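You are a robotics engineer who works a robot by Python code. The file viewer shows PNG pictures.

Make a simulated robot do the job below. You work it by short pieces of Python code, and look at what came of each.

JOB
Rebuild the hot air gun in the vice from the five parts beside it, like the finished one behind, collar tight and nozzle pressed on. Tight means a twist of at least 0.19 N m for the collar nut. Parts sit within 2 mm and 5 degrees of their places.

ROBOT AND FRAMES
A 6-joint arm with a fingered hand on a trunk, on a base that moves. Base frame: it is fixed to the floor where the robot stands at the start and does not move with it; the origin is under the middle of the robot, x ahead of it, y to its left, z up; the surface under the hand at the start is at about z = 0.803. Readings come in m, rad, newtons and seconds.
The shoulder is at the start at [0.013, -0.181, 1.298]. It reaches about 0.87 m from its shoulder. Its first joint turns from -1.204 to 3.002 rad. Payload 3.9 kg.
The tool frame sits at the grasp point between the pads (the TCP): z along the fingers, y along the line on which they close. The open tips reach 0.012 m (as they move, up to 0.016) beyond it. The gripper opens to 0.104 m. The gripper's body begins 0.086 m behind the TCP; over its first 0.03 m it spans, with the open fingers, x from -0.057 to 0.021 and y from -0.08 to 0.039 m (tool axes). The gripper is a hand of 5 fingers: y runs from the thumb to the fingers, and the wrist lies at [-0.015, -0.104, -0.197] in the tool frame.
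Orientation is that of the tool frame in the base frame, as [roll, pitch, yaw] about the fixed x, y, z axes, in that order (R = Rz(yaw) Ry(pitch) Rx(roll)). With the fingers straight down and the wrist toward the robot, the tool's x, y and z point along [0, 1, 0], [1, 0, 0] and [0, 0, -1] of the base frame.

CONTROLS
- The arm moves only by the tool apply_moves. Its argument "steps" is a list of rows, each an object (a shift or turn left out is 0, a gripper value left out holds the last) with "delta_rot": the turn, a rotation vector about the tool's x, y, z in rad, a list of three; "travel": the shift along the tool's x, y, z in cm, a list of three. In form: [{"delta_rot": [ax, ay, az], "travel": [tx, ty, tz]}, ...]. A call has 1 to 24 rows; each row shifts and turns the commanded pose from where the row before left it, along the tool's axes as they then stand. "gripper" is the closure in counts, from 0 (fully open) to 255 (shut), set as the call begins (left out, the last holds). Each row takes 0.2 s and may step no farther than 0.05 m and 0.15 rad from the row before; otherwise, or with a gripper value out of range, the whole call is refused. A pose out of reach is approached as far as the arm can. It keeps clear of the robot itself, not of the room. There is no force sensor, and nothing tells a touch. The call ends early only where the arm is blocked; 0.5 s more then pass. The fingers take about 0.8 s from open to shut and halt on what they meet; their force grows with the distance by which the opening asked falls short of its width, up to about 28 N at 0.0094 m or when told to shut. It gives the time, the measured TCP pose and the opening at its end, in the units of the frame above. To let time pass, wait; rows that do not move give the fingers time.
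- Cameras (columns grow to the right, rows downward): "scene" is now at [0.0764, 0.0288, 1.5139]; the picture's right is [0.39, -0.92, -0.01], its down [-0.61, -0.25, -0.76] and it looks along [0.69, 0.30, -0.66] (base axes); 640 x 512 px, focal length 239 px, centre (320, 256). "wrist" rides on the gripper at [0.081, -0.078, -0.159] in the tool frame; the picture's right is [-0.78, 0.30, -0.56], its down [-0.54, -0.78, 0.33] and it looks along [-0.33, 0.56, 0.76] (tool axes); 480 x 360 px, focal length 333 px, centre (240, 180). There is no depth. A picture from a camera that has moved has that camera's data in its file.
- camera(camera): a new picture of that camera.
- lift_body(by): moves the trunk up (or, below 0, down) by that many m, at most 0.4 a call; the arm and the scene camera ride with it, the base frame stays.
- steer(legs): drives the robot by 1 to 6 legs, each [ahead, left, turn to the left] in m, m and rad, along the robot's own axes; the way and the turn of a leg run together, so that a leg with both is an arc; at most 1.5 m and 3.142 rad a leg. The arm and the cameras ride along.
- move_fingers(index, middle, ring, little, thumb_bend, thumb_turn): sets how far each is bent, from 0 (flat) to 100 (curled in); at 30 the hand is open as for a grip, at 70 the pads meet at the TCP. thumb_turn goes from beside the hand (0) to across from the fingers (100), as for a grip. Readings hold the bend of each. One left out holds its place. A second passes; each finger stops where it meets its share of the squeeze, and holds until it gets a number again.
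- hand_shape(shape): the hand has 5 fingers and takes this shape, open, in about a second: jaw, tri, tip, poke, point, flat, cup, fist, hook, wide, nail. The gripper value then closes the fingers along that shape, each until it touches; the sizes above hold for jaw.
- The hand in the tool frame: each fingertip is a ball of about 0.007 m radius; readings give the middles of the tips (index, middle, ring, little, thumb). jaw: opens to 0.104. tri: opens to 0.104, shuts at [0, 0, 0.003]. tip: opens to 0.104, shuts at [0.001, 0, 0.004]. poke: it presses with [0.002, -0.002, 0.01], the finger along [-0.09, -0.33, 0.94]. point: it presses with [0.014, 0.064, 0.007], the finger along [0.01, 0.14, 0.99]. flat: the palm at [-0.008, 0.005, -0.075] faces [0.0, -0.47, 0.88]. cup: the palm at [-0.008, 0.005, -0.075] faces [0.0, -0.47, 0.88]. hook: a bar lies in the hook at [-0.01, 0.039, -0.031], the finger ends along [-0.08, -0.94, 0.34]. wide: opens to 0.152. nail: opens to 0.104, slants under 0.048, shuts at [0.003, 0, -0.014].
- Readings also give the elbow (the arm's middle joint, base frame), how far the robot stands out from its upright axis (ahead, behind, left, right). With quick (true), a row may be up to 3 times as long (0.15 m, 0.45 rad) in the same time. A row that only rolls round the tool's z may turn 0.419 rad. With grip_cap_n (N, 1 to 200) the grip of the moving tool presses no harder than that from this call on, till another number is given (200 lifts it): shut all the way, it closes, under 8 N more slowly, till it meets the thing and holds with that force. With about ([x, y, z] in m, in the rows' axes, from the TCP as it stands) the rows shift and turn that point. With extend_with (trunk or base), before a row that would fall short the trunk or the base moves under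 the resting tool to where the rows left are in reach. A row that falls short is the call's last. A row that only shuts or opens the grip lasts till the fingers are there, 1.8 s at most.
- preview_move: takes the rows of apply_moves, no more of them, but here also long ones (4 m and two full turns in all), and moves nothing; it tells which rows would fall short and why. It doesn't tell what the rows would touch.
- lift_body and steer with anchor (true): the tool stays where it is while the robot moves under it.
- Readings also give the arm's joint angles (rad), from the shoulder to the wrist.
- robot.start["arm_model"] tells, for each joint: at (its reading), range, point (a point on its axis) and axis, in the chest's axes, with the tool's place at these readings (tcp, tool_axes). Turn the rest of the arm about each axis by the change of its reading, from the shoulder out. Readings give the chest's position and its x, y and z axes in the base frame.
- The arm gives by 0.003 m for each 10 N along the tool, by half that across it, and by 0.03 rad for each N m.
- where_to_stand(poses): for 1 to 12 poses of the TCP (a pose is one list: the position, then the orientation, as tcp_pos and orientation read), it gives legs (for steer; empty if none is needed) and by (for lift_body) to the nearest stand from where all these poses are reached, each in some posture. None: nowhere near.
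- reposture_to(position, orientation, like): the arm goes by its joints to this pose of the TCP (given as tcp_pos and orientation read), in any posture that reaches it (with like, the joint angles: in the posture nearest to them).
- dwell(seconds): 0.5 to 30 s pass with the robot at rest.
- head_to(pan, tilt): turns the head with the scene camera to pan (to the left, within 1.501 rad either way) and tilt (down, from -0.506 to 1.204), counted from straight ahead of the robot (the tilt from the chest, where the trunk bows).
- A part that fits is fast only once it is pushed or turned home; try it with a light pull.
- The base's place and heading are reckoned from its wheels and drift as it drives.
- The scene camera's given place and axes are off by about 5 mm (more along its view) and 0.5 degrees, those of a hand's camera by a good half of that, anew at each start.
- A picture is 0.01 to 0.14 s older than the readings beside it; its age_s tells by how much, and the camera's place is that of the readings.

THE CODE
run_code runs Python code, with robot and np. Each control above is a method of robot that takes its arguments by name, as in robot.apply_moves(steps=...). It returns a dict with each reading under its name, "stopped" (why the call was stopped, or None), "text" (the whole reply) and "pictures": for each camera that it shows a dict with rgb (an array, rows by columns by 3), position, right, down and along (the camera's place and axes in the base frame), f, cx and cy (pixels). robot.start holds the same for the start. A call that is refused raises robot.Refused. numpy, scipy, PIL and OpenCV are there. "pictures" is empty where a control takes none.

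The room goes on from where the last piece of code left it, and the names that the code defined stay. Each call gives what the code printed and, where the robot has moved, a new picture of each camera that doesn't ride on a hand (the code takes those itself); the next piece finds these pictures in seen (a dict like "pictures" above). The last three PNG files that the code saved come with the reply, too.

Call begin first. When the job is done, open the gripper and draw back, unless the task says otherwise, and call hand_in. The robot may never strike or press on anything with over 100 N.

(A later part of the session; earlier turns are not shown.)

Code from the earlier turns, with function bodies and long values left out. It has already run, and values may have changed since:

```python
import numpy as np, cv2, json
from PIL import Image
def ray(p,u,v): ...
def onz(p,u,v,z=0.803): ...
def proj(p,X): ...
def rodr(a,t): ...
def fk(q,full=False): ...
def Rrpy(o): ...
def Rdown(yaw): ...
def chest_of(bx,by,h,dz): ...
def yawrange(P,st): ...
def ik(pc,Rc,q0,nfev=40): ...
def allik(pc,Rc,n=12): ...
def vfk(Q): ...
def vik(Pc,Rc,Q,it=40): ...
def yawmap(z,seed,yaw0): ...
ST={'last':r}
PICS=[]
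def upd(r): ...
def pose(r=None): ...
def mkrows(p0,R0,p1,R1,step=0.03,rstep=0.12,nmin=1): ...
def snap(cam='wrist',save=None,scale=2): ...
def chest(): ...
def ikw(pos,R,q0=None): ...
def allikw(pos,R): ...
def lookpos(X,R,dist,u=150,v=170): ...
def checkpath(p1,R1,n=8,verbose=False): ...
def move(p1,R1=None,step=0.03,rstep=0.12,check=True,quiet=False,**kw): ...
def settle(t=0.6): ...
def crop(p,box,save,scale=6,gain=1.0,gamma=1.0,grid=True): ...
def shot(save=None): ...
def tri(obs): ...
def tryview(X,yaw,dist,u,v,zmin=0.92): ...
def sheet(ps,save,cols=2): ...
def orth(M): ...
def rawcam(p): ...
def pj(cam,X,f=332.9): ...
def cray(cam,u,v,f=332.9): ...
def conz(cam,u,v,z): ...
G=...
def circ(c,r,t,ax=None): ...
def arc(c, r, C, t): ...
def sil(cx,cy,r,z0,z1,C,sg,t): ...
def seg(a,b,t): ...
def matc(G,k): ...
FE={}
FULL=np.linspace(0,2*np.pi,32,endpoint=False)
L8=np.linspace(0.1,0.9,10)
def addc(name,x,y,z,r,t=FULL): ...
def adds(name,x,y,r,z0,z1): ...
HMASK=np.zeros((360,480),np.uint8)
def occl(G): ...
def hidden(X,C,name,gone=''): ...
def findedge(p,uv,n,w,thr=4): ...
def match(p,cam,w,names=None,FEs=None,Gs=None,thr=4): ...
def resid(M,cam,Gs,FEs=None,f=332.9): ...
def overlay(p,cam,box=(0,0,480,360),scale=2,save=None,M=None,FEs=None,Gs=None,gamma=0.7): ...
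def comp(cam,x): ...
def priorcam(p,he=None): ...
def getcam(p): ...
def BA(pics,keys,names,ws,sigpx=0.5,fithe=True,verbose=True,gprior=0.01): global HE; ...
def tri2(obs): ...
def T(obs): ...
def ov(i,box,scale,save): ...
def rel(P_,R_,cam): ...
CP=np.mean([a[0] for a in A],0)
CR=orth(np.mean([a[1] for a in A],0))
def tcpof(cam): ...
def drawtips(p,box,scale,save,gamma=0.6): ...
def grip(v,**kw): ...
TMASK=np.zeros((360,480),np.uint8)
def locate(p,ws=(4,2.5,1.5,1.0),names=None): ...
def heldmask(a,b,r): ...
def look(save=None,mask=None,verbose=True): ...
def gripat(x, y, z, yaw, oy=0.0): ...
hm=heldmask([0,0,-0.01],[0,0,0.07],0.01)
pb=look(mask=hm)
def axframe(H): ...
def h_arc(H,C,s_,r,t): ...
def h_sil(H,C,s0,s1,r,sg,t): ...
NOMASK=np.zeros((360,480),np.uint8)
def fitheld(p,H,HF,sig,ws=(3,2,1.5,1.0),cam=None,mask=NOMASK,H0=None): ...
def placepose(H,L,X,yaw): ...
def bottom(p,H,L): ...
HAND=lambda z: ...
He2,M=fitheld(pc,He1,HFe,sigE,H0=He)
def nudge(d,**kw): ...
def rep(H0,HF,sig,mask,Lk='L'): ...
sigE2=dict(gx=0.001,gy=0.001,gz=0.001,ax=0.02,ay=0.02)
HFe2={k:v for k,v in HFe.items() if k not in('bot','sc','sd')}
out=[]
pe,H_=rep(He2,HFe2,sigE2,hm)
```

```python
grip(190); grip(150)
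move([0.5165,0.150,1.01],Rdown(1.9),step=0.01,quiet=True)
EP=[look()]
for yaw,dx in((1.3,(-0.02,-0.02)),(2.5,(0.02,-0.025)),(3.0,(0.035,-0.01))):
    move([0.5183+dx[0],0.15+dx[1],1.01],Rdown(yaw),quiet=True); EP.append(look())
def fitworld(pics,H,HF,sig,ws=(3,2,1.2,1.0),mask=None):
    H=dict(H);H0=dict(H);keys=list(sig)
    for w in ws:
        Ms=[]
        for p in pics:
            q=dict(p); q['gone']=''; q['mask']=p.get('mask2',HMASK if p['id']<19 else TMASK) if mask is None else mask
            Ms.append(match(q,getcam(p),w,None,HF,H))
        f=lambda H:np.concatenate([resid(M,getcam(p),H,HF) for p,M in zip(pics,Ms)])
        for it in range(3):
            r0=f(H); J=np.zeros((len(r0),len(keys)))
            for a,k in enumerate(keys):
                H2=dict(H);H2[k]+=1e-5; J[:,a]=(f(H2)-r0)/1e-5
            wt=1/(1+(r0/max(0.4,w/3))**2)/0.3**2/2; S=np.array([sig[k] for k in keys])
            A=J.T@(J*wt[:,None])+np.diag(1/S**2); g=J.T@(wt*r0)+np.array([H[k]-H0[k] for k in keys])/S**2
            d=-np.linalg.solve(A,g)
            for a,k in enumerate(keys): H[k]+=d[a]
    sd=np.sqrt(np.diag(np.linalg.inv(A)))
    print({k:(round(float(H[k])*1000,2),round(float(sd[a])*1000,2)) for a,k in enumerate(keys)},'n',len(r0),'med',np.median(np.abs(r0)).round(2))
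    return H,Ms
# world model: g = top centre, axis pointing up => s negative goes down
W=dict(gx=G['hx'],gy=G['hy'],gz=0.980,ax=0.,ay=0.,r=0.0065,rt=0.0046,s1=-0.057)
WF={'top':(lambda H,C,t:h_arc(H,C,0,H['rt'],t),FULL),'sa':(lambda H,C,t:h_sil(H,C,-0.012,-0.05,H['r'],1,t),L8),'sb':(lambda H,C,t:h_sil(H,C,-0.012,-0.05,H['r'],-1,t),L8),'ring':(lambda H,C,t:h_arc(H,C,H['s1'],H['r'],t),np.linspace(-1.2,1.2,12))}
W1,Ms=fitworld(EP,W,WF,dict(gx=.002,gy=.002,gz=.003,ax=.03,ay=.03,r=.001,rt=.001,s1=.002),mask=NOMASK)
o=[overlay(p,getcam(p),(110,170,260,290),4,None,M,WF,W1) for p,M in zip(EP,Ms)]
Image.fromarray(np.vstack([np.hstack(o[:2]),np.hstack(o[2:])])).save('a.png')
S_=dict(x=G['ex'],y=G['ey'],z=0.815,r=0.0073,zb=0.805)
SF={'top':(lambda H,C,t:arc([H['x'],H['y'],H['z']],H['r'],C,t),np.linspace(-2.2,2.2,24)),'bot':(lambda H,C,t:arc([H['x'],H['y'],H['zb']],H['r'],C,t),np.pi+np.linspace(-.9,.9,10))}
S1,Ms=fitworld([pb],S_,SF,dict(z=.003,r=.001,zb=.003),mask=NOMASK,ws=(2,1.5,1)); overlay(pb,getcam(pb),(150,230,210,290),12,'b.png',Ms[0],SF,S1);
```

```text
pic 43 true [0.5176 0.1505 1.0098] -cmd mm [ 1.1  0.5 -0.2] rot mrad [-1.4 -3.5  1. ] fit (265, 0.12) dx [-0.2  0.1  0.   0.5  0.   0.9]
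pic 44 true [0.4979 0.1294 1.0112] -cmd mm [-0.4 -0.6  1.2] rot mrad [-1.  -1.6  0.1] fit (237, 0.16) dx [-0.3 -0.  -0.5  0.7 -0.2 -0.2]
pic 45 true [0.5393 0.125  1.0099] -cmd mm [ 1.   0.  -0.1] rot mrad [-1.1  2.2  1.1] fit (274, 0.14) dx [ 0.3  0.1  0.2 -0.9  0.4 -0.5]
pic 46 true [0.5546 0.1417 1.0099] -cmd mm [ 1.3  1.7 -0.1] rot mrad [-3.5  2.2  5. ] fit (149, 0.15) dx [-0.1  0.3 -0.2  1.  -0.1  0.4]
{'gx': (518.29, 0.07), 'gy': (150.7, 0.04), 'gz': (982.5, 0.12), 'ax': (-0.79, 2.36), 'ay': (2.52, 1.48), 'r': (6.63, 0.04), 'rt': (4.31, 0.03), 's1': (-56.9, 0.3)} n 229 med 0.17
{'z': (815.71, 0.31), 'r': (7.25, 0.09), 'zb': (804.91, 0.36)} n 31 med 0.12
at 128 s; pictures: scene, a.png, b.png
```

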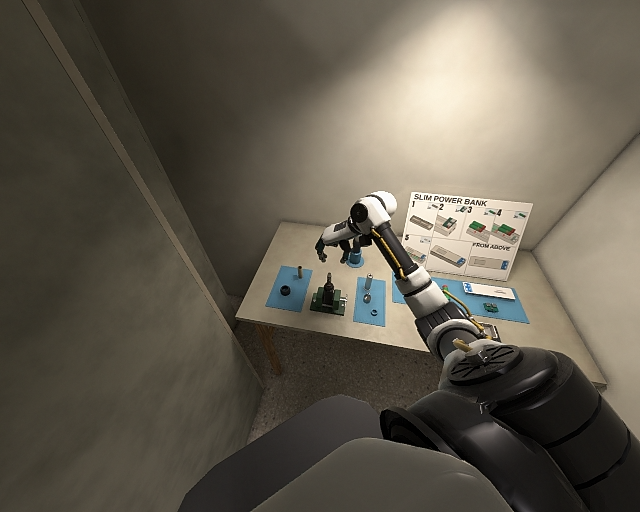

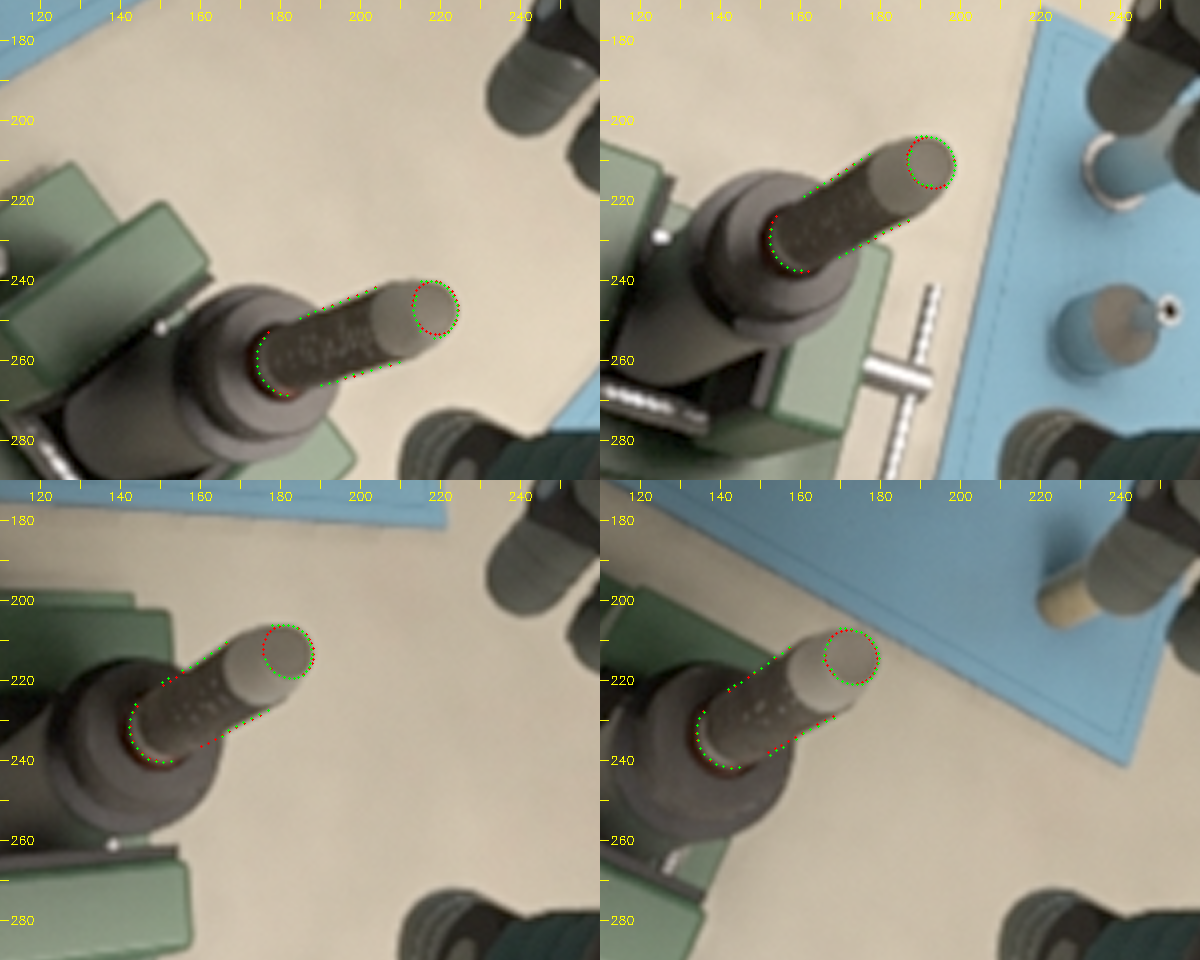

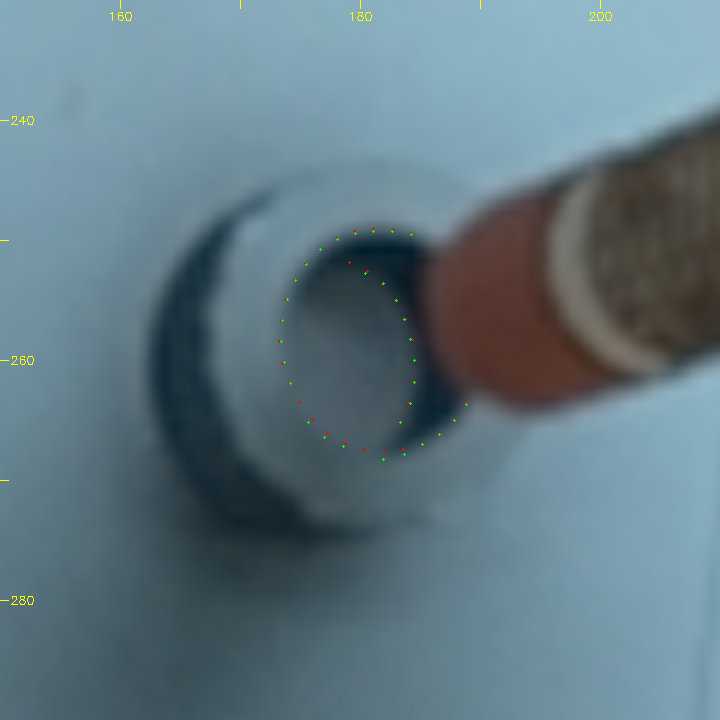

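```python
ETOP=0.9825
YM=2.0
move([0.58,0.22,1.01],Rdown(2.3),quiet=True)
MP=[]
for yaw in (2.6,1.6,YM):
    Pg,Rg=gripat(G['mx'],G['my'],0.864+0.025,yaw,0.002)
    try: move(Pg+[0,0,0.03],Rg,quiet=True); move(Pg,Rg,quiet=True); MP.append(look())
    except Exception as e: print(e)
W=dict(gx=G['mx'],gy=G['my'],gz=0.864,ax=0.,ay=0.,r=0.0085,ri=0.0069,L=-0.0605)
WFm={'in':(lambda H,C,t:h_arc(H,C,0,H['ri'],t),FULL),'out':(lambda H,C,t:h_arc(H,C,0,H['r'],t),np.linspace(1.8,4.5,14)),'sa':(lambda H,C,t:h_sil(H,C,-0.004,-0.055,H['r'],1,t),L8),'sb':(lambda H,C,t:h_sil(H,C,-0.004,-0.055,H['r'],-1,t),L8),'bot':(lambda H,C,t:h_arc(H,C,H['L'],H['r'],t),np.linspace(-1.2,1.2,12))}
Wm,Ms=fitworld(MP,W,WFm,dict(gx=.002,gy=.002,gz=.003,r=.001,ri=.001,L=.002),mask=NOMASK,ws=(1.5,1.2,1,1))
o=[overlay(p,getcam(p),(150,210,250,290),5,None,M,WFm,Wm) for p,M in zip(MP,Ms)]
Image.fromarray(np.hstack(o)).save('a.png')
```

```text
pic 47 true [0.6377 0.268  0.8921] -cmd mm [ 1.8  0.2 -0.4] rot mrad [-4.7  2.5  5.5] fit (133, 0.13) dx [-0.2  0.1 -0.2 -0.1 -1.4 -1.5]
pic 48 true [0.6344 0.2705 0.8909] -cmd mm [-0.4  1.  -1.6] rot mrad [-4.3  1.2  0.8] fit (106, 0.24) dx [ 0.1 -0.1  0.5  1.3 -0.1 -3.1]
pic 49 true [0.637  0.2692 0.8919] -cmd mm [ 2.   0.5 -0.6] rot mrad [-3.6  4.6  4.1] fit (127, 0.19) dx [ 0.   0.6 -0.5 -0.7 -1.2 -3.3]
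{'gx': (636.58, 0.07), 'gy': (269.36, 0.04), 'gz': (862.79, 0.14), 'r': (8.72, 0.04), 'ri': (7.08, 0.03), 'L': (-59.02, 0.25)} n 193 med 0.1
at 139 s; pictures: scene, a.png
```

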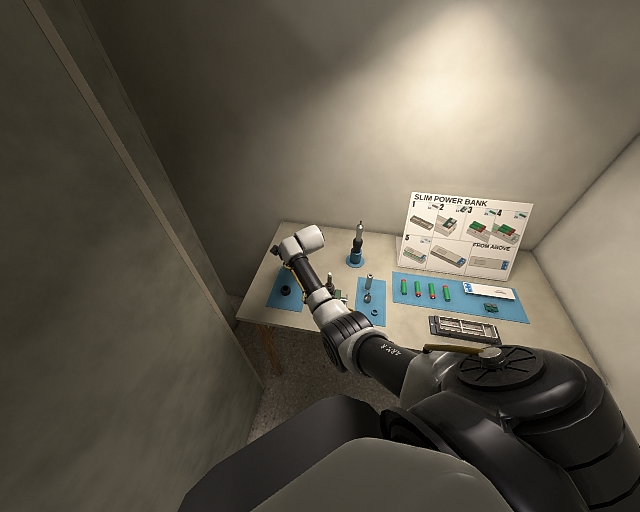

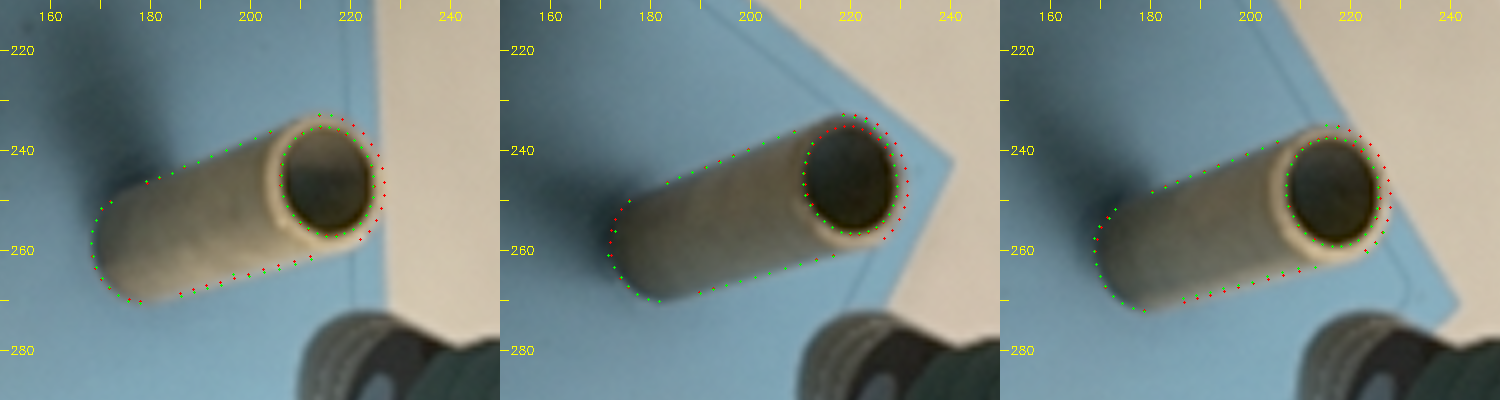

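```python
def servo(P_,R_,n=2,tol=0.0004,mask=None,step=0.01):
    for k in range(n+1):
        if k==0: move(P_+ST.get('off',0),R_,step=step,quiet=True)
        p=look(mask=mask); e=P_-p['P']; 
        if np.abs(e).max()<tol or k==n: break
        nudge(e,step=0.003)
    print('servo err mm',(e*1000).round(2)); return p
Pg,Rg=gripat(Wm['gx'],Wm['gy'],Wm['gz']-0.007,YM,0.002)
ST['off']=np.array([-0.0015,-0.0005,0.0005])
p=servo(Pg,Rg); ST['off']=0
grip(195)
r=grip(255,grip_cap_n=5); r=settle(); print(r['opening'],r['fingertips'])
hmM=heldmask([0,0,-0.01],[0,0,0.06],0.011)
pm=look(mask=hmM)
g0=pm['RT'].T@(np.array([Wm['gx'],Wm['gy'],Wm['gz']])-pm['P']); a0=pm['RT'].T@np.array([0,0,-1.]); print(g0,a0)
Hm=dict(gx=g0[0],gy=g0[1],gz=g0[2],ax=a0[0],ay=a0[1],L=0.059,r=0.0087,ri=0.0071)
HFm={'in':(lambda H,C,t:h_arc(H,C,0,H['ri'],t),FULL),'sa':(lambda H,C,t:h_sil(H,C,0.02,0.057,H['r'],1,t),L8),'sb':(lambda H,C,t:h_sil(H,C,0.02,0.057,H['r'],-1,t),L8),'bot':(lambda H,C,t:h_arc(H,C,H['L'],H['r'],t),np.linspace(-1.4,1.4,16))}
sigM=dict(gx=0.001,gy=0.001,gz=0.0005,ax=0.03,ay=0.03)
Hm1,M=fitheld(pm,Hm,HFm,sigM); overlay(pm,(CP,CR),(165,200,285,290),8,'a.png',M,HFm,Hm1);
```

```text
pic 50 true [0.6341 0.2682 0.8586] -cmd mm [ 0.8  0.2 -1.1] rot mrad [-3.7  5.2  3.2] fit (77, 0.07) dx [ 0.3  0.3 -0.8 -0.5  0.1 -1.5]
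pic 51 true [0.6353 0.268  0.8591] -cmd mm [ 1.4 -0.4 -1.3] rot mrad [-3.   3.9  3.4] fit (77, 0.08) dx [-0.8 -1.1  0.1  1.4 -1.6 -0.6]
pic 52 true [0.6346 0.2686 0.859 ] -cmd mm [ 1.2 -0.3 -1.6] rot mrad [-2.6  5.8  3.9] fit (75, 0.09) dx [ 0.  -0.8  0.1  1.1  0.4 -1. ]
servo err mm [ 0.14 -0.08  0.24]
0.01 [[0.0085, 0.0114, 0.0038], [-0.0083, 0.0145, 0.0042], [-0.0248, -0.0067, -0.0625], [-0.0364, -0.0056, -0.0691], [0.0, -0.0132, 0.003]]
pic 53 true [0.6345 0.2685 0.8591] -cmd mm [ 1.1 -0.4 -1.5] rot mrad [-2.  6.  3.] fit (57, 0.06) dx [ 0.2 -0.8 -0.   0.7  0.2  0. ]
[-7.89910313e-05  2.19992645e-03 -3.68738566e-03] [-7.19499967e-04  6.28607663e-03  9.99979984e-01]
{'gx': (-0.21, 0.24), 'gy': (1.75, 0.23), 'gz': (-3.73, 0.43), 'ax': (0.41, 3.04), 'ay': (-2.07, 2.6)} n 57 med 0.16
at 146 s; pictures: scene, a.png
```

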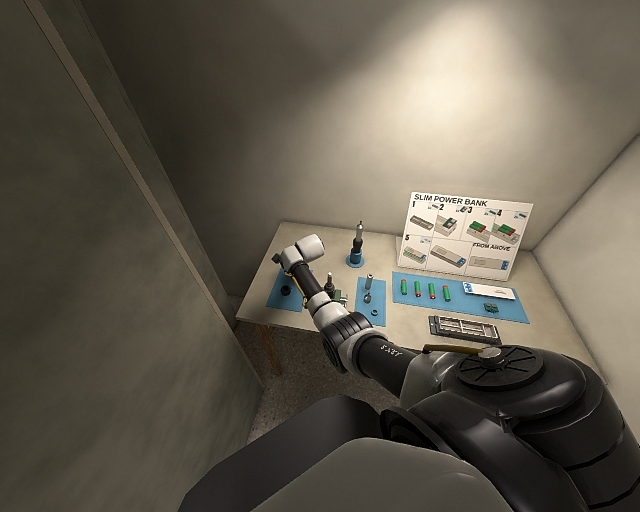

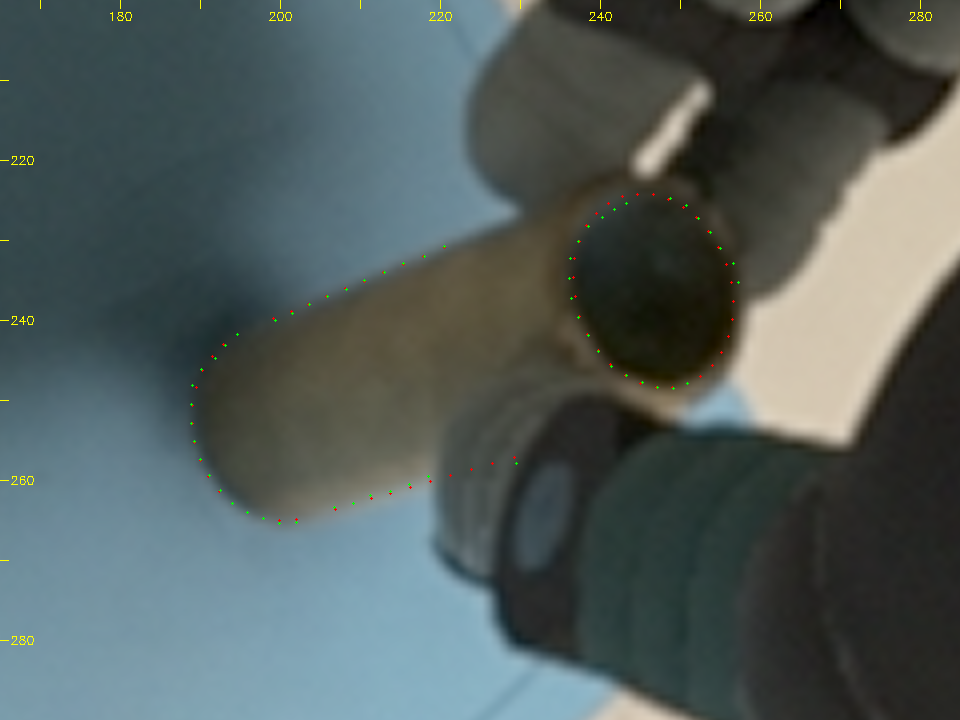

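```python
ST['gone']='em'
nudge([0,0,0.03],step=0.008)
pm2=look(mask=hmM); Hm2,M=fitheld(pm2,Hm1,HFm,sigM); print(ST['last']['fingertips'])
move([0.62,0.25,0.99],quiet=True)
pm3=look(mask=hmM); Hm2,M=fitheld(pm3,Hm1,HFm,sigM); print(ST['last']['fingertips'])
overlay(pm3,(CP,CR),(165,200,285,290),8,'a.png',M,HFm,Hm2);
for z in (1.045,1.065,1.09):
  for yaw in (1.6,1.9,2.2,2.5): print(z,yaw,ikw(HAND(z),Rdown(yaw),[0.3,0.2,0,2.0,0,-1.7,0.2])[0].round(2))
```

```text
pic 54 true [0.634  0.2681 0.8898] -cmd mm [ 0.6 -0.8 -0.8] rot mrad [-2.2  3.9  3.3] fit (76, 0.1) dx [ 0.2 -0.6 -0.3  1.5 -0.6  0.2]
{'gx': (-0.14, 0.24), 'gy': (1.78, 0.23), 'gz': (-3.78, 0.43), 'ax': (-7.85, 2.88), 'ay': (-7.8, 2.57)} n 54 med 0.14
[[0.0085, 0.0114, 0.0038], [-0.0079, 0.0123, 0.0032], [-0.0252, -0.0053, -0.0634], [-0.0369, -0.0061, -0.0699], [0.0, -0.0132, 0.003]]
pic 55 true [0.6199 0.2504 0.9909] -cmd mm [-0.1  0.4  0.9] rot mrad [-3.5  2.6  2.7] fit (96, 0.08) dx [ 0.6 -0.3  0.2  1.2  0.5 -0.1]
{'gx': (-0.29, 0.23), 'gy': (1.32, 0.22), 'gz': (-3.69, 0.42), 'ax': (10.3, 2.7), 'ay': (30.12, 2.46)} n 59 med 0.09
[[0.0085, 0.0114, 0.0038], [-0.009, 0.0126, 0.0037], [-0.0254, -0.0043, -0.0616], [-0.0357, -0.0072, -0.0681], [0.0008, -0.0127, 0.0043]]
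1.045 1.6 [ 0.3   0.06  0.    2.02 -0.28 -1.76  0.43]
1.045 1.9 [ 0.26  0.2   0.    2.09  0.03 -1.73  0.29]
1.045 2.2 [ 0.23  0.38  0.    2.12  0.36 -1.67  0.17]
1.045 2.5 [ 0.22  0.54  0.    2.1   0.68 -1.58  0.  ]
1.065 1.6 [ 0.35  0.06  0.    2.04 -0.28 -1.82  0.41]
1.065 1.9 [ 0.3   0.21  0.    2.12  0.04 -1.8   0.29]
1.065 2.2 [ 0.27  0.39  0.    2.15  0.39 -1.72  0.19]
1.065 2.5 [ 0.25  0.56  0.    2.12  0.71 -1.62  0.03]
1.09 1.6 [ 0.41  0.06  0.    2.06 -0.28 -1.89  0.39]
1.09 1.9 [ 0.36  0.21  0.    2.14  0.05 -1.87  0.29]
1.09 2.2 [ 0.32  0.41  0.    2.17  0.42 -1.8   0.21]
1.09 2.5 [ 0.3   0.59  0.    2.15  0.75 -1.68  0.07]
at 149 s; pictures: scene, a.png
```

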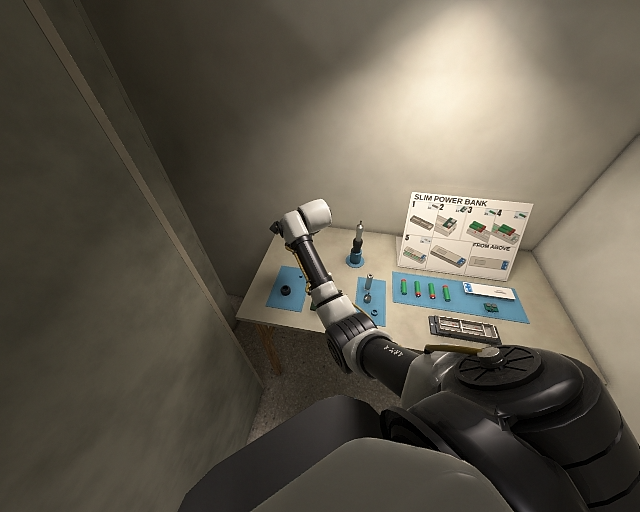

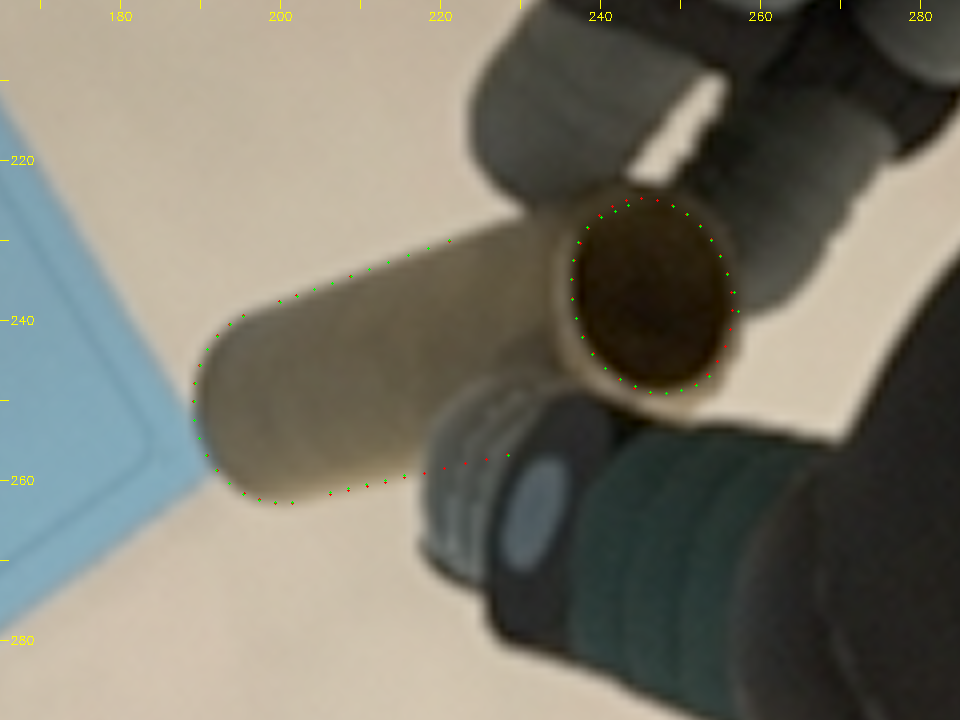

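```python
STK={'r':0.008,'z':ETOP}
_occl=occl
def occl(G):
    d=_occl(G); d['k']=[(G['hx'],G['hy'],STK['r'],G['hz']+0.004,STK['z'])]; return d
G['kr']=0.0066; G['kz']=ETOP; G['kt']=0.0043
for sg in(1,-1): FE['k_s%d'%sg]=(lambda G,C,t,sg=sg:sil(G['hx'],G['hy'],G['kr'],0.935,STK['z']-0.012,C,sg,t),L8)
addc('k_top','hx','hy','kz','kt',FULL[::2])
FE.pop('h_bot');FE.pop('h_in')
YP=2.0
Pt,Rt=placepose(Hm2,Hm2['L'],HAND(ETOP+0.02),YP)
move([0.60,0.23,Pt[2]],quiet=True); move(Pt,Rt,step=0.02)
def rep(H0,HF,sig,mask,zref,Lk='L',show=True):
    p=look(mask=mask); H,M=fitheld(p,H0,HF,sig); b,a=bottom(p,H,H[Lk]); p['HM']=M
    e=b-HAND(zref)
    print('  bottom-target mm',(e*1000).round(2),'axis',a.round(4),'tips',[ST['last']['fingertips'][i] for i in(0,1,4)])
    return p,H,e
p,Hm3,e=rep(Hm2,HFm,sigM,hmM,ETOP)
Pt,Rt=placepose(Hm3,Hm3['L'],HAND(ETOP+0.004),YP); move(Pt-(p['P']-ST['cmd'][0]),Rt,step=0.006)
p,Hm3,e=rep(Hm3,HFm,sigM,hmM,ETOP)
overlay(p,getcam(p),(120,200,270,300),7,'a.png',p['M']);
```

```text
at [0.5165 0.1479 1.0592] err mm [-0.4 -2.3  1.3] rot err [-0.0004  0.0015  0.0008] q [0.304, 0.227, 0.0, 2.114, 0.112, -1.808, 0.225] open 0.0109
pic 56 true [0.5168 0.1496 1.0577] -cmd mm [-0.1 -0.7 -0.1] rot mrad [-0.9  2.   0.8] fit (215, 0.06) dx [-0.4 -0.9 -0.4  0.6  1.5  0.7]
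{'gx': (-0.58, 0.24), 'gy': (1.71, 0.23), 'gz': (-4.04, 0.42), 'ax': (0.62, 2.76), 'ay': (7.18, 2.55)} n 59 med 0.08
  bottom-target mm [-0.74 -1.88 20.24] axis [-0.0188 -0.0192 -0.9996] tips [[0.0083, 0.0123, 0.0039], [-0.009, 0.0126, 0.0037], [0.0, -0.0125, 0.0027]]
at [0.517  0.1496 1.0416] err mm [ 0.4 -1.5  0. ] rot err [ 0.0015  0.0055 -0.001 ] q [0.257, 0.23, 0.0, 2.103, 0.115, -1.73, 0.237] open 0.0109
pic 57 true [0.5174 0.1509 1.0412] -cmd mm [ 0.8 -0.2 -0.4] rot mrad [-0.1  4.9  0.4] fit (192, 0.06) dx [-0.5  0.4  0.3 -0.3 -0.2  0.2]
{'gx': (-0.46, 0.24), 'gy': (1.58, 0.24), 'gz': (-4.23, 0.42), 'ax': (1.35, 2.9), 'ay': (6.6, 2.66)} n 56 med 0.09
  bottom-target mm [0.45 0.56 3.93] axis [-5.8e-03  3.0e-04 -1.0e+00] tips [[0.0083, 0.0123, 0.0039], [-0.009, 0.0126, 0.0037], [0.0, -0.0125, 0.0027]]
at 154 s; pictures: scene, a.png
```

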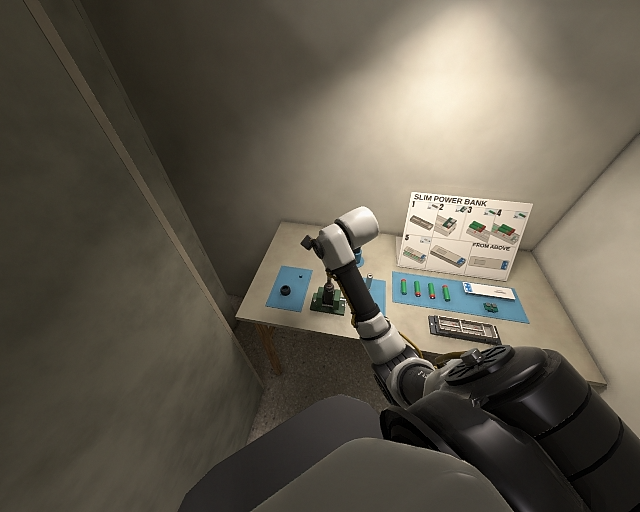

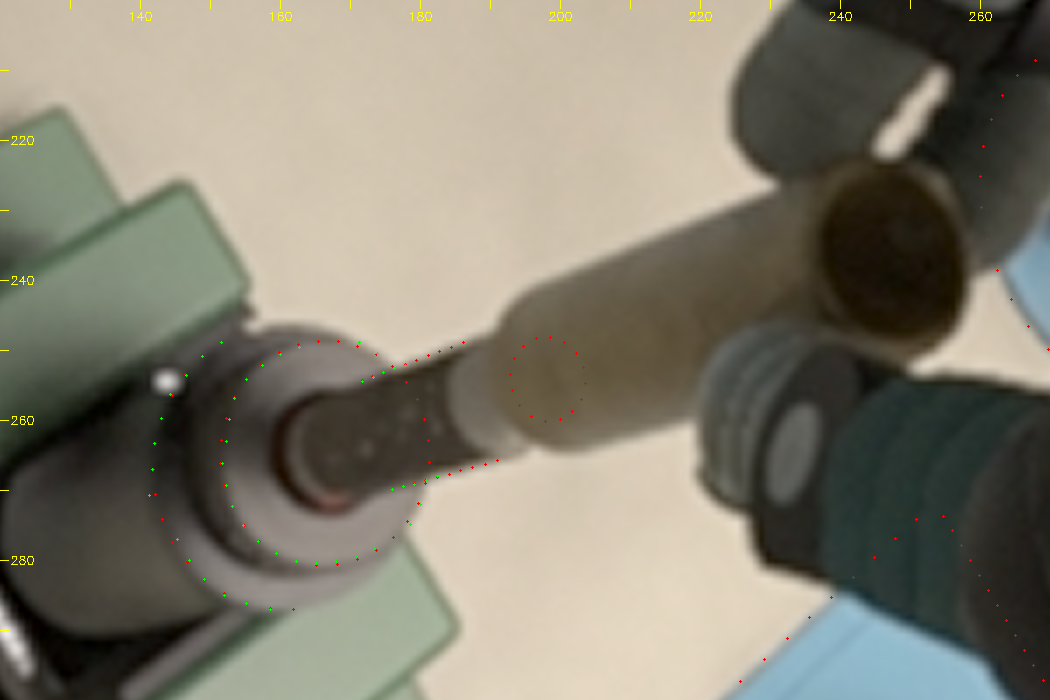

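```python
FE.pop('k_top')
out=[]
for dz in (-0.007,-0.007,-0.012,-0.014):
    nudge([-e[0]*0.6,-e[1]*0.6,dz],step=0.002)
    p,Hm3,e=rep(Hm3,HFm,sigM,hmM,ETOP); out.append(crop(p,(140,210,280,295),None,4,gamma=0.6))
    if abs(p['P'][2]-ST['cmd'][0][2])>0.002 or np.hypot(e[0],e[1])>0.002: print('halt'); break
while len(out)<4: out.append(out[-1]*0)
Image.fromarray(np.vstack([np.hstack(out[:2]),np.hstack(out[2:])])).save('a.png')
```

```text
pic 58 true [0.5176 0.1508 1.0334] -cmd mm [ 1.3  0.  -1.2] rot mrad [-0.2  5.6  0.5] fit (186, 0.06) dx [-0.6  0.3 -0.9  0.7 -0.3  0.4]
{'gx': (-0.38, 0.24), 'gy': (1.56, 0.23), 'gz': (-4.33, 0.43), 'ax': (12.17, 3.32), 'ay': (-5.93, 3.06)} n 58 med 0.19
  bottom-target mm [-0.35  0.78 -3.81] axis [-0.0223  0.0048 -0.9997] tips [[0.0083, 0.0123, 0.0039], [-0.009, 0.0126, 0.0037], [0.0, -0.0125, 0.0027]]
pic 59 true [0.5172 0.1504 1.0262] -cmd mm [ 0.6  0.1 -1.4] rot mrad [-0.6  5.   0.5] fit (180, 0.06) dx [-0.6  0.2  0.7  0.5 -0.   1.4]
{'gx': (-0.35, 0.24), 'gy': (1.5, 0.23), 'gz': (-4.41, 0.42), 'ax': (-0.38, 2.87), 'ay': (5.29, 2.76)} n 54 med 0.08
  bottom-target mm [  0.04  -0.05 -10.92] axis [-0.0063 -0.0023 -1.    ] tips [[0.0083, 0.0123, 0.0039], [-0.009, 0.0126, 0.0037], [0.0, -0.0125, 0.0027]]
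pic 60 true [0.5172 0.1499 1.0138] -cmd mm [ 0.7 -0.4 -1.8] rot mrad [-0.2  4.9  0.2] fit (174, 0.06) dx [ 0.4  0.7 -0.6  0.   0.9  0. ]
{'gx': (-0.31, 0.24), 'gy': (1.44, 0.24), 'gz': (-4.52, 0.42), 'ax': (0.48, 2.92), 'ay': (7.18, 2.78)} n 55 med 0.09
  bottom-target mm [  0.1   -0.4  -23.23] axis [-4.9e-03 -3.0e-04 -1.0e+00] tips [[0.0083, 0.0123, 0.0039], [-0.009, 0.0126, 0.0037], [0.0, -0.0125, 0.0027]]
pic 61 true [0.5164 0.1499 1.0007] -cmd mm [-0.1 -0.6 -0.9] rot mrad [-0.8  5.   0.2] fit (163, 0.07) dx [-0.9 -0.2  0.6  1.2 -1.1  1. ]
{'gx': (-0.62, 0.23), 'gy': (1.44, 0.24), 'gz': (-4.64, 0.42), 'ax': (-0.07, 2.66), 'ay': (19.01, 2.65)} n 55 med 0.08
  bottom-target mm [  0.05  -0.44 -36.22] axis [ 0.006   0.0035 -1.    ] tips [[0.0083, 0.0123, 0.0039], [-0.009, 0.0126, 0.0037], [-0.0013, -0.0129, 0.0029]]
at 162 s; pictures: scene, a.png
```

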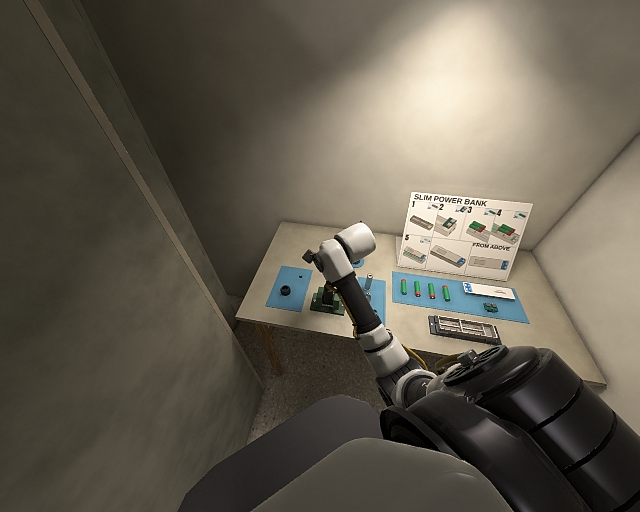

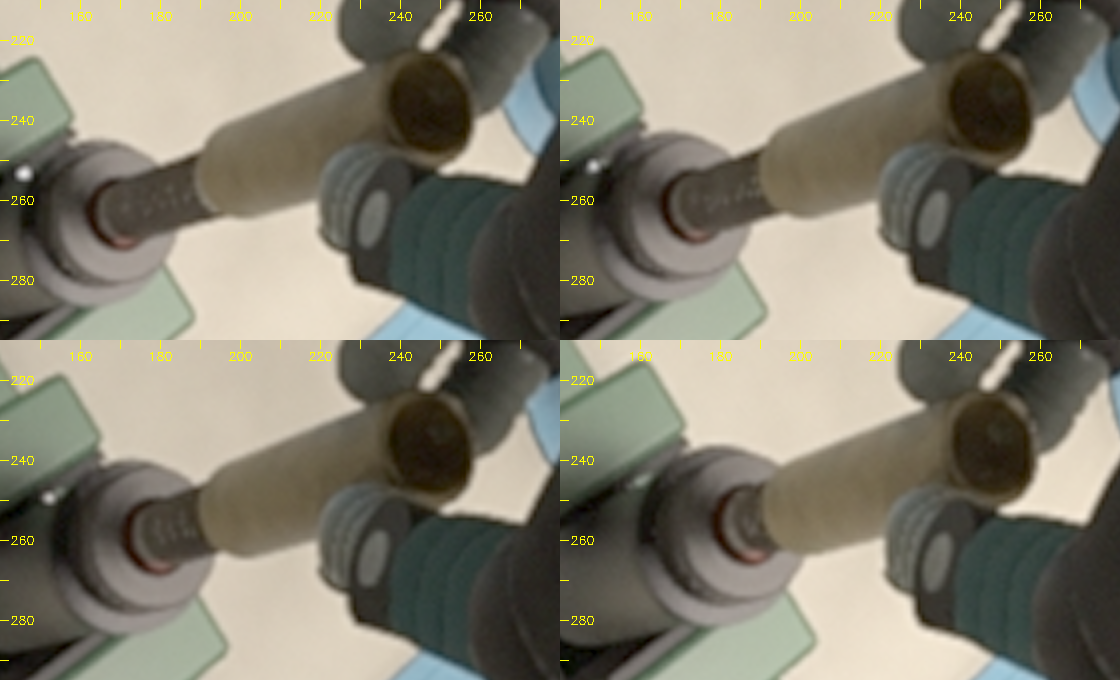

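```python
out=[]
for dz in (-0.013,-0.006,-0.004,-0.003):
    nudge([-e[0]*0.5,-e[1]*0.5,dz],step=0.002)
    p,Hm3,e=rep(Hm3,HFm,sigM,hmM,G['hz']); out.append(crop(p,(140,210,280,295),None,4,gamma=0.6))
    if (p['P'][2]-ST['cmd'][0][2])>0.0015 or np.hypot(e[0],e[1])>0.002: print('halt'); break
while len(out)<4: out.append(out[-1]*0)
Image.fromarray(np.vstack([np.hstack(out[:2]),np.hstack(out[2:])])).save('a.png')
```

```text
pic 62 true [0.5169 0.1506 0.9877] -cmd mm [ 0.5 -0.1 -0.9] rot mrad [-1.8  4.8  0.1] fit (159, 0.07) dx [ 0.4  0.6  0.2 -0.   1.8  1. ]
{'gx': (-0.47, 0.23), 'gy': (1.41, 0.23), 'gz': (-4.77, 0.43), 'ax': (8.89, 3.21), 'ay': (-3.12, 3.14)} n 55 med 0.19
  bottom-target mm [-0.88  0.28 11.35] axis [-0.0176  0.0015 -0.9998] tips [[0.0083, 0.0123, 0.0039], [-0.009, 0.0126, 0.0037], [-0.0004, -0.0132, 0.003]]
pic 63 true [0.5169 0.1499 0.9812] -cmd mm [ 0.  -0.7 -1.4] rot mrad [-0.3  5.   0.6] fit (150, 0.05) dx [-0.1  0.4 -0.5 -0.1  0.3  0.2]
{'gx': (-0.73, 0.25), 'gy': (1.4, 0.25), 'gz': (-4.81, 0.43), 'ax': (11.85, 3.0), 'ay': (14.45, 3.16)} n 54 med 0.17
  bottom-target mm [ 0.02 -0.04  4.84] axis [-0.0031  0.0129 -0.9999] tips [[0.0083, 0.0123, 0.0039], [-0.009, 0.0126, 0.0037], [0.0008, -0.0135, 0.0032]]
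pic 64 true [0.5166 0.1503 0.9773] -cmd mm [-0.3 -0.3 -1.3] rot mrad [-0.   4.3  0.7] fit (150, 0.06) dx [-0.1  0.   0.4 -0.5 -0.8 -0.4]
{'gx': (-1.01, 0.29), 'gy': (0.84, 0.25), 'gz': (-5.02, 0.44), 'ax': (5.89, 3.66), 'ay': (24.1, 3.42)} n 49 med 0.4
  bottom-target mm [ 0.07 -0.16  1.2 ] axis [ 0.0089  0.0118 -0.9999] tips [[0.0095, 0.012, 0.0031], [-0.009, 0.0126, 0.0037], [0.0004, -0.0137, 0.0027]]
pic 65 true [0.5166 0.1498 0.9745] -cmd mm [-0.2 -0.9 -1.1] rot mrad [0.7 4.1 0.5] fit (150, 0.05) dx [-0.4 -0.2 -0.1  1.  -1.5 -0.2]
{'gx': (-1.24, 0.29), 'gy': (0.4, 0.26), 'gz': (-4.84, 0.44), 'ax': (9.33, 3.74), 'ay': (35.22, 3.17)} n 46 med 0.32
  bottom-target mm [ 0.27 -0.55 -1.75] axis [ 0.0177  0.0202 -0.9996] tips [[0.0095, 0.012, 0.0031], [-0.009, 0.0126, 0.0037], [0.0004, -0.0137, 0.0027]]
at 169 s; pictures: scene, a.png
```

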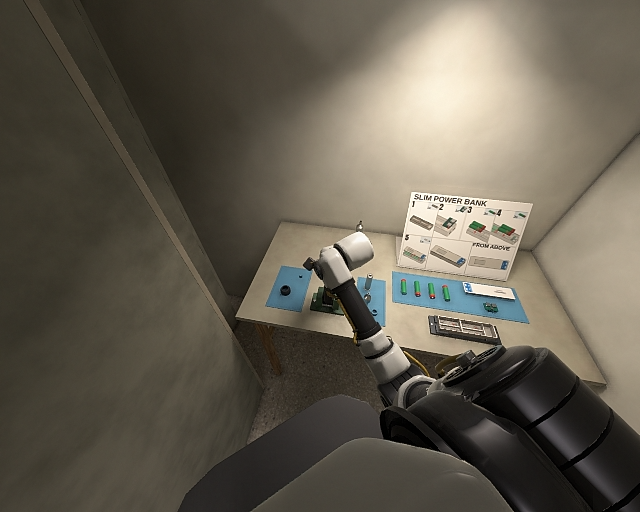

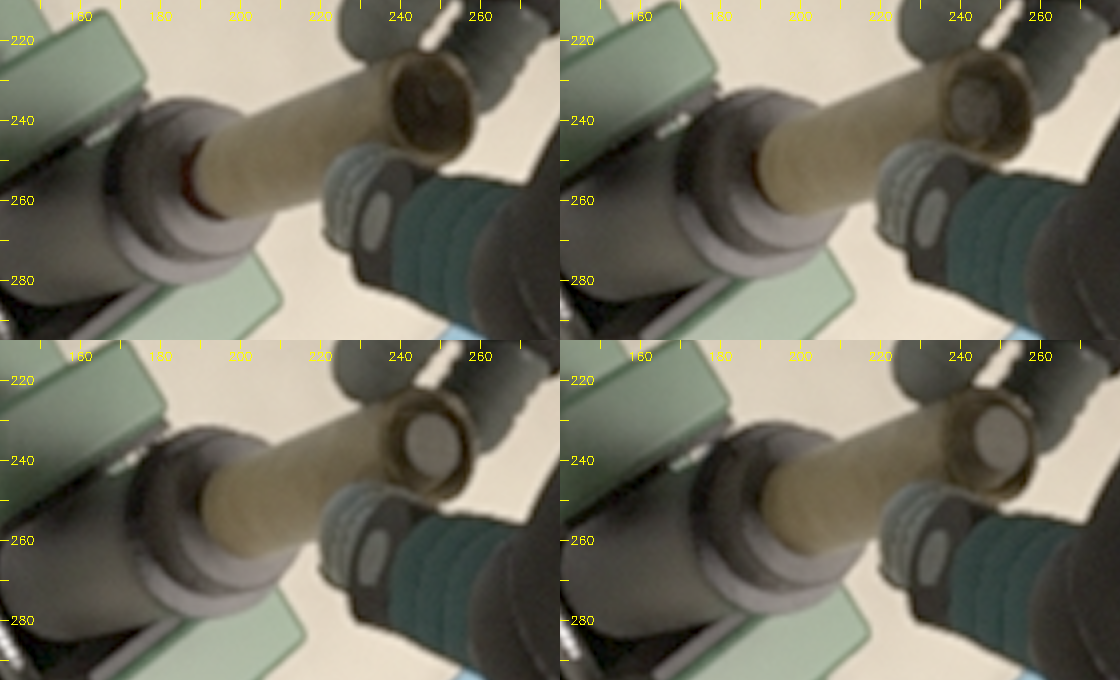

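```python
nudge([0,0,-0.002],step=0.001)
p,Hm4,e=rep(Hm3,HFm,sigM,hmM,G['hz']); o1=crop(p,(170,210,280,285),None,5,gamma=0.6)
nudge([0,0,0.001],step=0.001)
grip(190); grip(150); p=look(); o2=crop(p,(170,210,280,285),None,5,gamma=0.6)
Image.fromarray(np.hstack([o1,o2])).save('a.png')
FE.pop('k_s1');FE.pop('k_s-1'); STK['r']=0.010
move([0.5165,0.150,1.01],Rdown(2.0),step=0.01,quiet=True)
EP=[look()]
for yaw,dx in((2.8,(0.03,-0.02)),(1.3,(-0.02,-0.02))):
    move([0.5183+dx[0],0.15+dx[1],1.01],Rdown(yaw),quiet=True); EP.append(look())
W=dict(Wm); W.update(gx=G['hx'],gy=G['hy'],gz=0.9815)
WF2=dict(WFm); WF2.pop('in'); WF2['out']=(lambda H,C,t:h_arc(H,C,0,H['r'],t),FULL)
W1,Ms=fitworld(EP,W,WF2,dict(gx=.002,gy=.002,gz=.003,ax=.03,ay=.03),mask=NOMASK,ws=(1.5,1.2,1,1))
o=[overlay(p,getcam(p),(120,180,240,290),4,None,M,WF2,W1) for p,M in zip(EP,Ms)]
Image.fromarray(np.hstack(o)).save('b.png')
```

```text
pic 66 true [0.517  0.1496 0.974 ] -cmd mm [ 0.2 -1.1  0.4] rot mrad [0.1 3.  0.9] fit (150, 0.05) dx [-0.   0.4 -0.6 -0.2  0.4  1.8]
{'gx': (-0.93, 0.27), 'gy': (0.46, 0.25), 'gz': (-4.89, 0.44), 'ax': (12.04, 3.4), 'ay': (35.28, 3.13)} n 50 med 0.38
  bottom-target mm [ 0.6  -0.32 -2.17] axis [ 0.0177  0.0222 -0.9996] tips [[0.0095, 0.012, 0.0031], [-0.009, 0.0133, 0.0023], [0.0004, -0.0137, 0.0027]]
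pic 67 true [0.5168 0.1497 0.9735] -cmd mm [-0.1 -1.  -1.1] rot mrad [-0.4  4.5  0.7] fit (160, 0.06) dx [-0.1  0.6 -0.6  0.1  0.5  2.2]
pic 68 true [0.5159 0.1489 1.009 ] -cmd mm [-0.6 -1.1 -1. ] rot mrad [-4.   3.  -0.2] fit (166, 0.08) dx [0.2 0.4 0.7 0.2 1.5 0.6]
pic 69 true [0.5486 0.13   1.0089] -cmd mm [ 0.3 -0.  -1.1] rot mrad [-1.8 -0.3  1.5] fit (125, 0.11) dx [ 0.  -0.3 -0.3 -0.4  0.4  0.1]
pic 70 true [0.4977 0.1294 1.0094] -cmd mm [-0.6 -0.6 -0.6] rot mrad [-5.3  2.7  1.8] fit (126, 0.07) dx [ 0.5 -0.3 -0.3  1.7  2.2  1. ]
{'gx': (518.39, 0.08), 'gy': (150.07, 0.06), 'gz': (982.06, 0.16), 'ax': (16.59, 1.96), 'ay': (-10.17, 2.01)} n 133 med 0.2
at 181 s; pictures: scene, a.png, b.png
```

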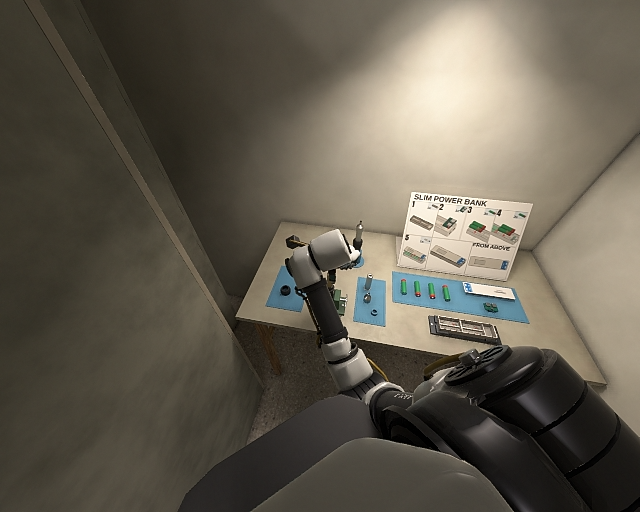

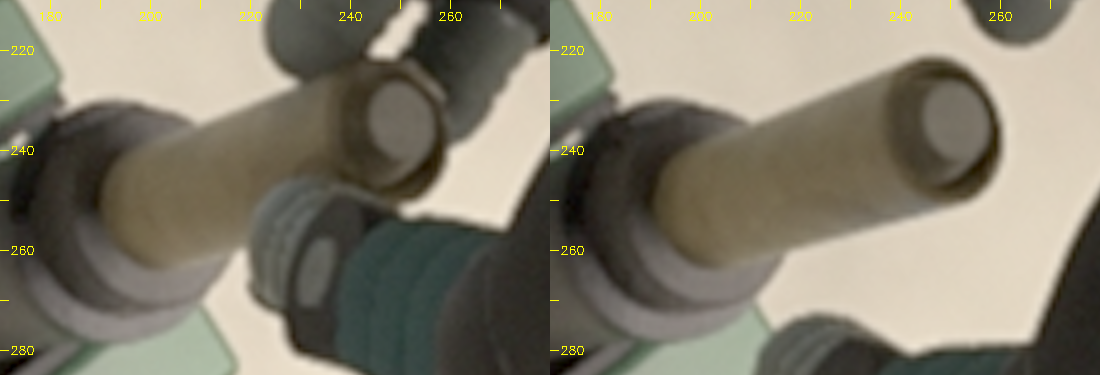

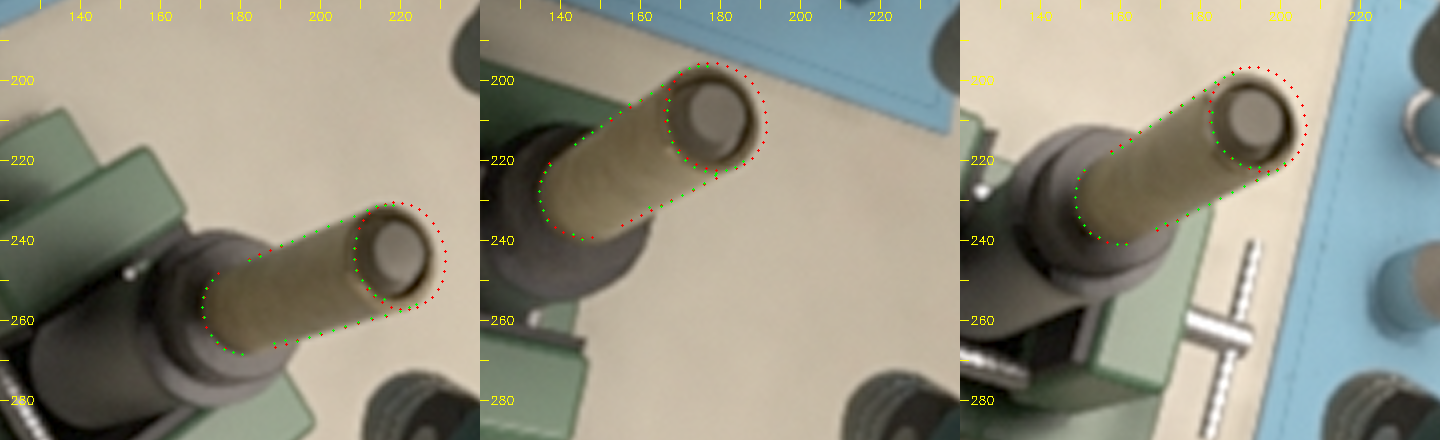

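```python
W=dict(Wm); W.update(gx=G['hx'],gy=G['hy'],gz=0.979,L=-0.057)
W1,Ms=fitworld(EP+[PICS[67]],W,WFm,dict(gx=.002,gy=.002,gz=.003,ax=.03,ay=.03,L=.003,r=.0005,ri=.0005),mask=NOMASK,ws=(1.2,1,1,1))
o=[overlay(p,getcam(p),(120,180,240,290),4,None,M,WFm,W1) for p,M in zip(EP,Ms)]
Image.fromarray(np.hstack(o)).save('b.png')
# model gun measurements
GP=[PICS[i] for i in(2,9,10,13,15)]
crop(PICS[15],(230,20,420,170),'a.png',6,gamma=0.6);
```

```text
{'gx': (518.13, 0.08), 'gy': (150.22, 0.05), 'gz': (979.19, 0.14), 'ax': (9.04, 2.94), 'ay': (-6.31, 1.87), 'L': (-56.78, 0.35), 'r': (8.67, 0.03), 'ri': (6.96, 0.06)} n 219 med 0.13
at 181 s; pictures: b.png, a.png
```

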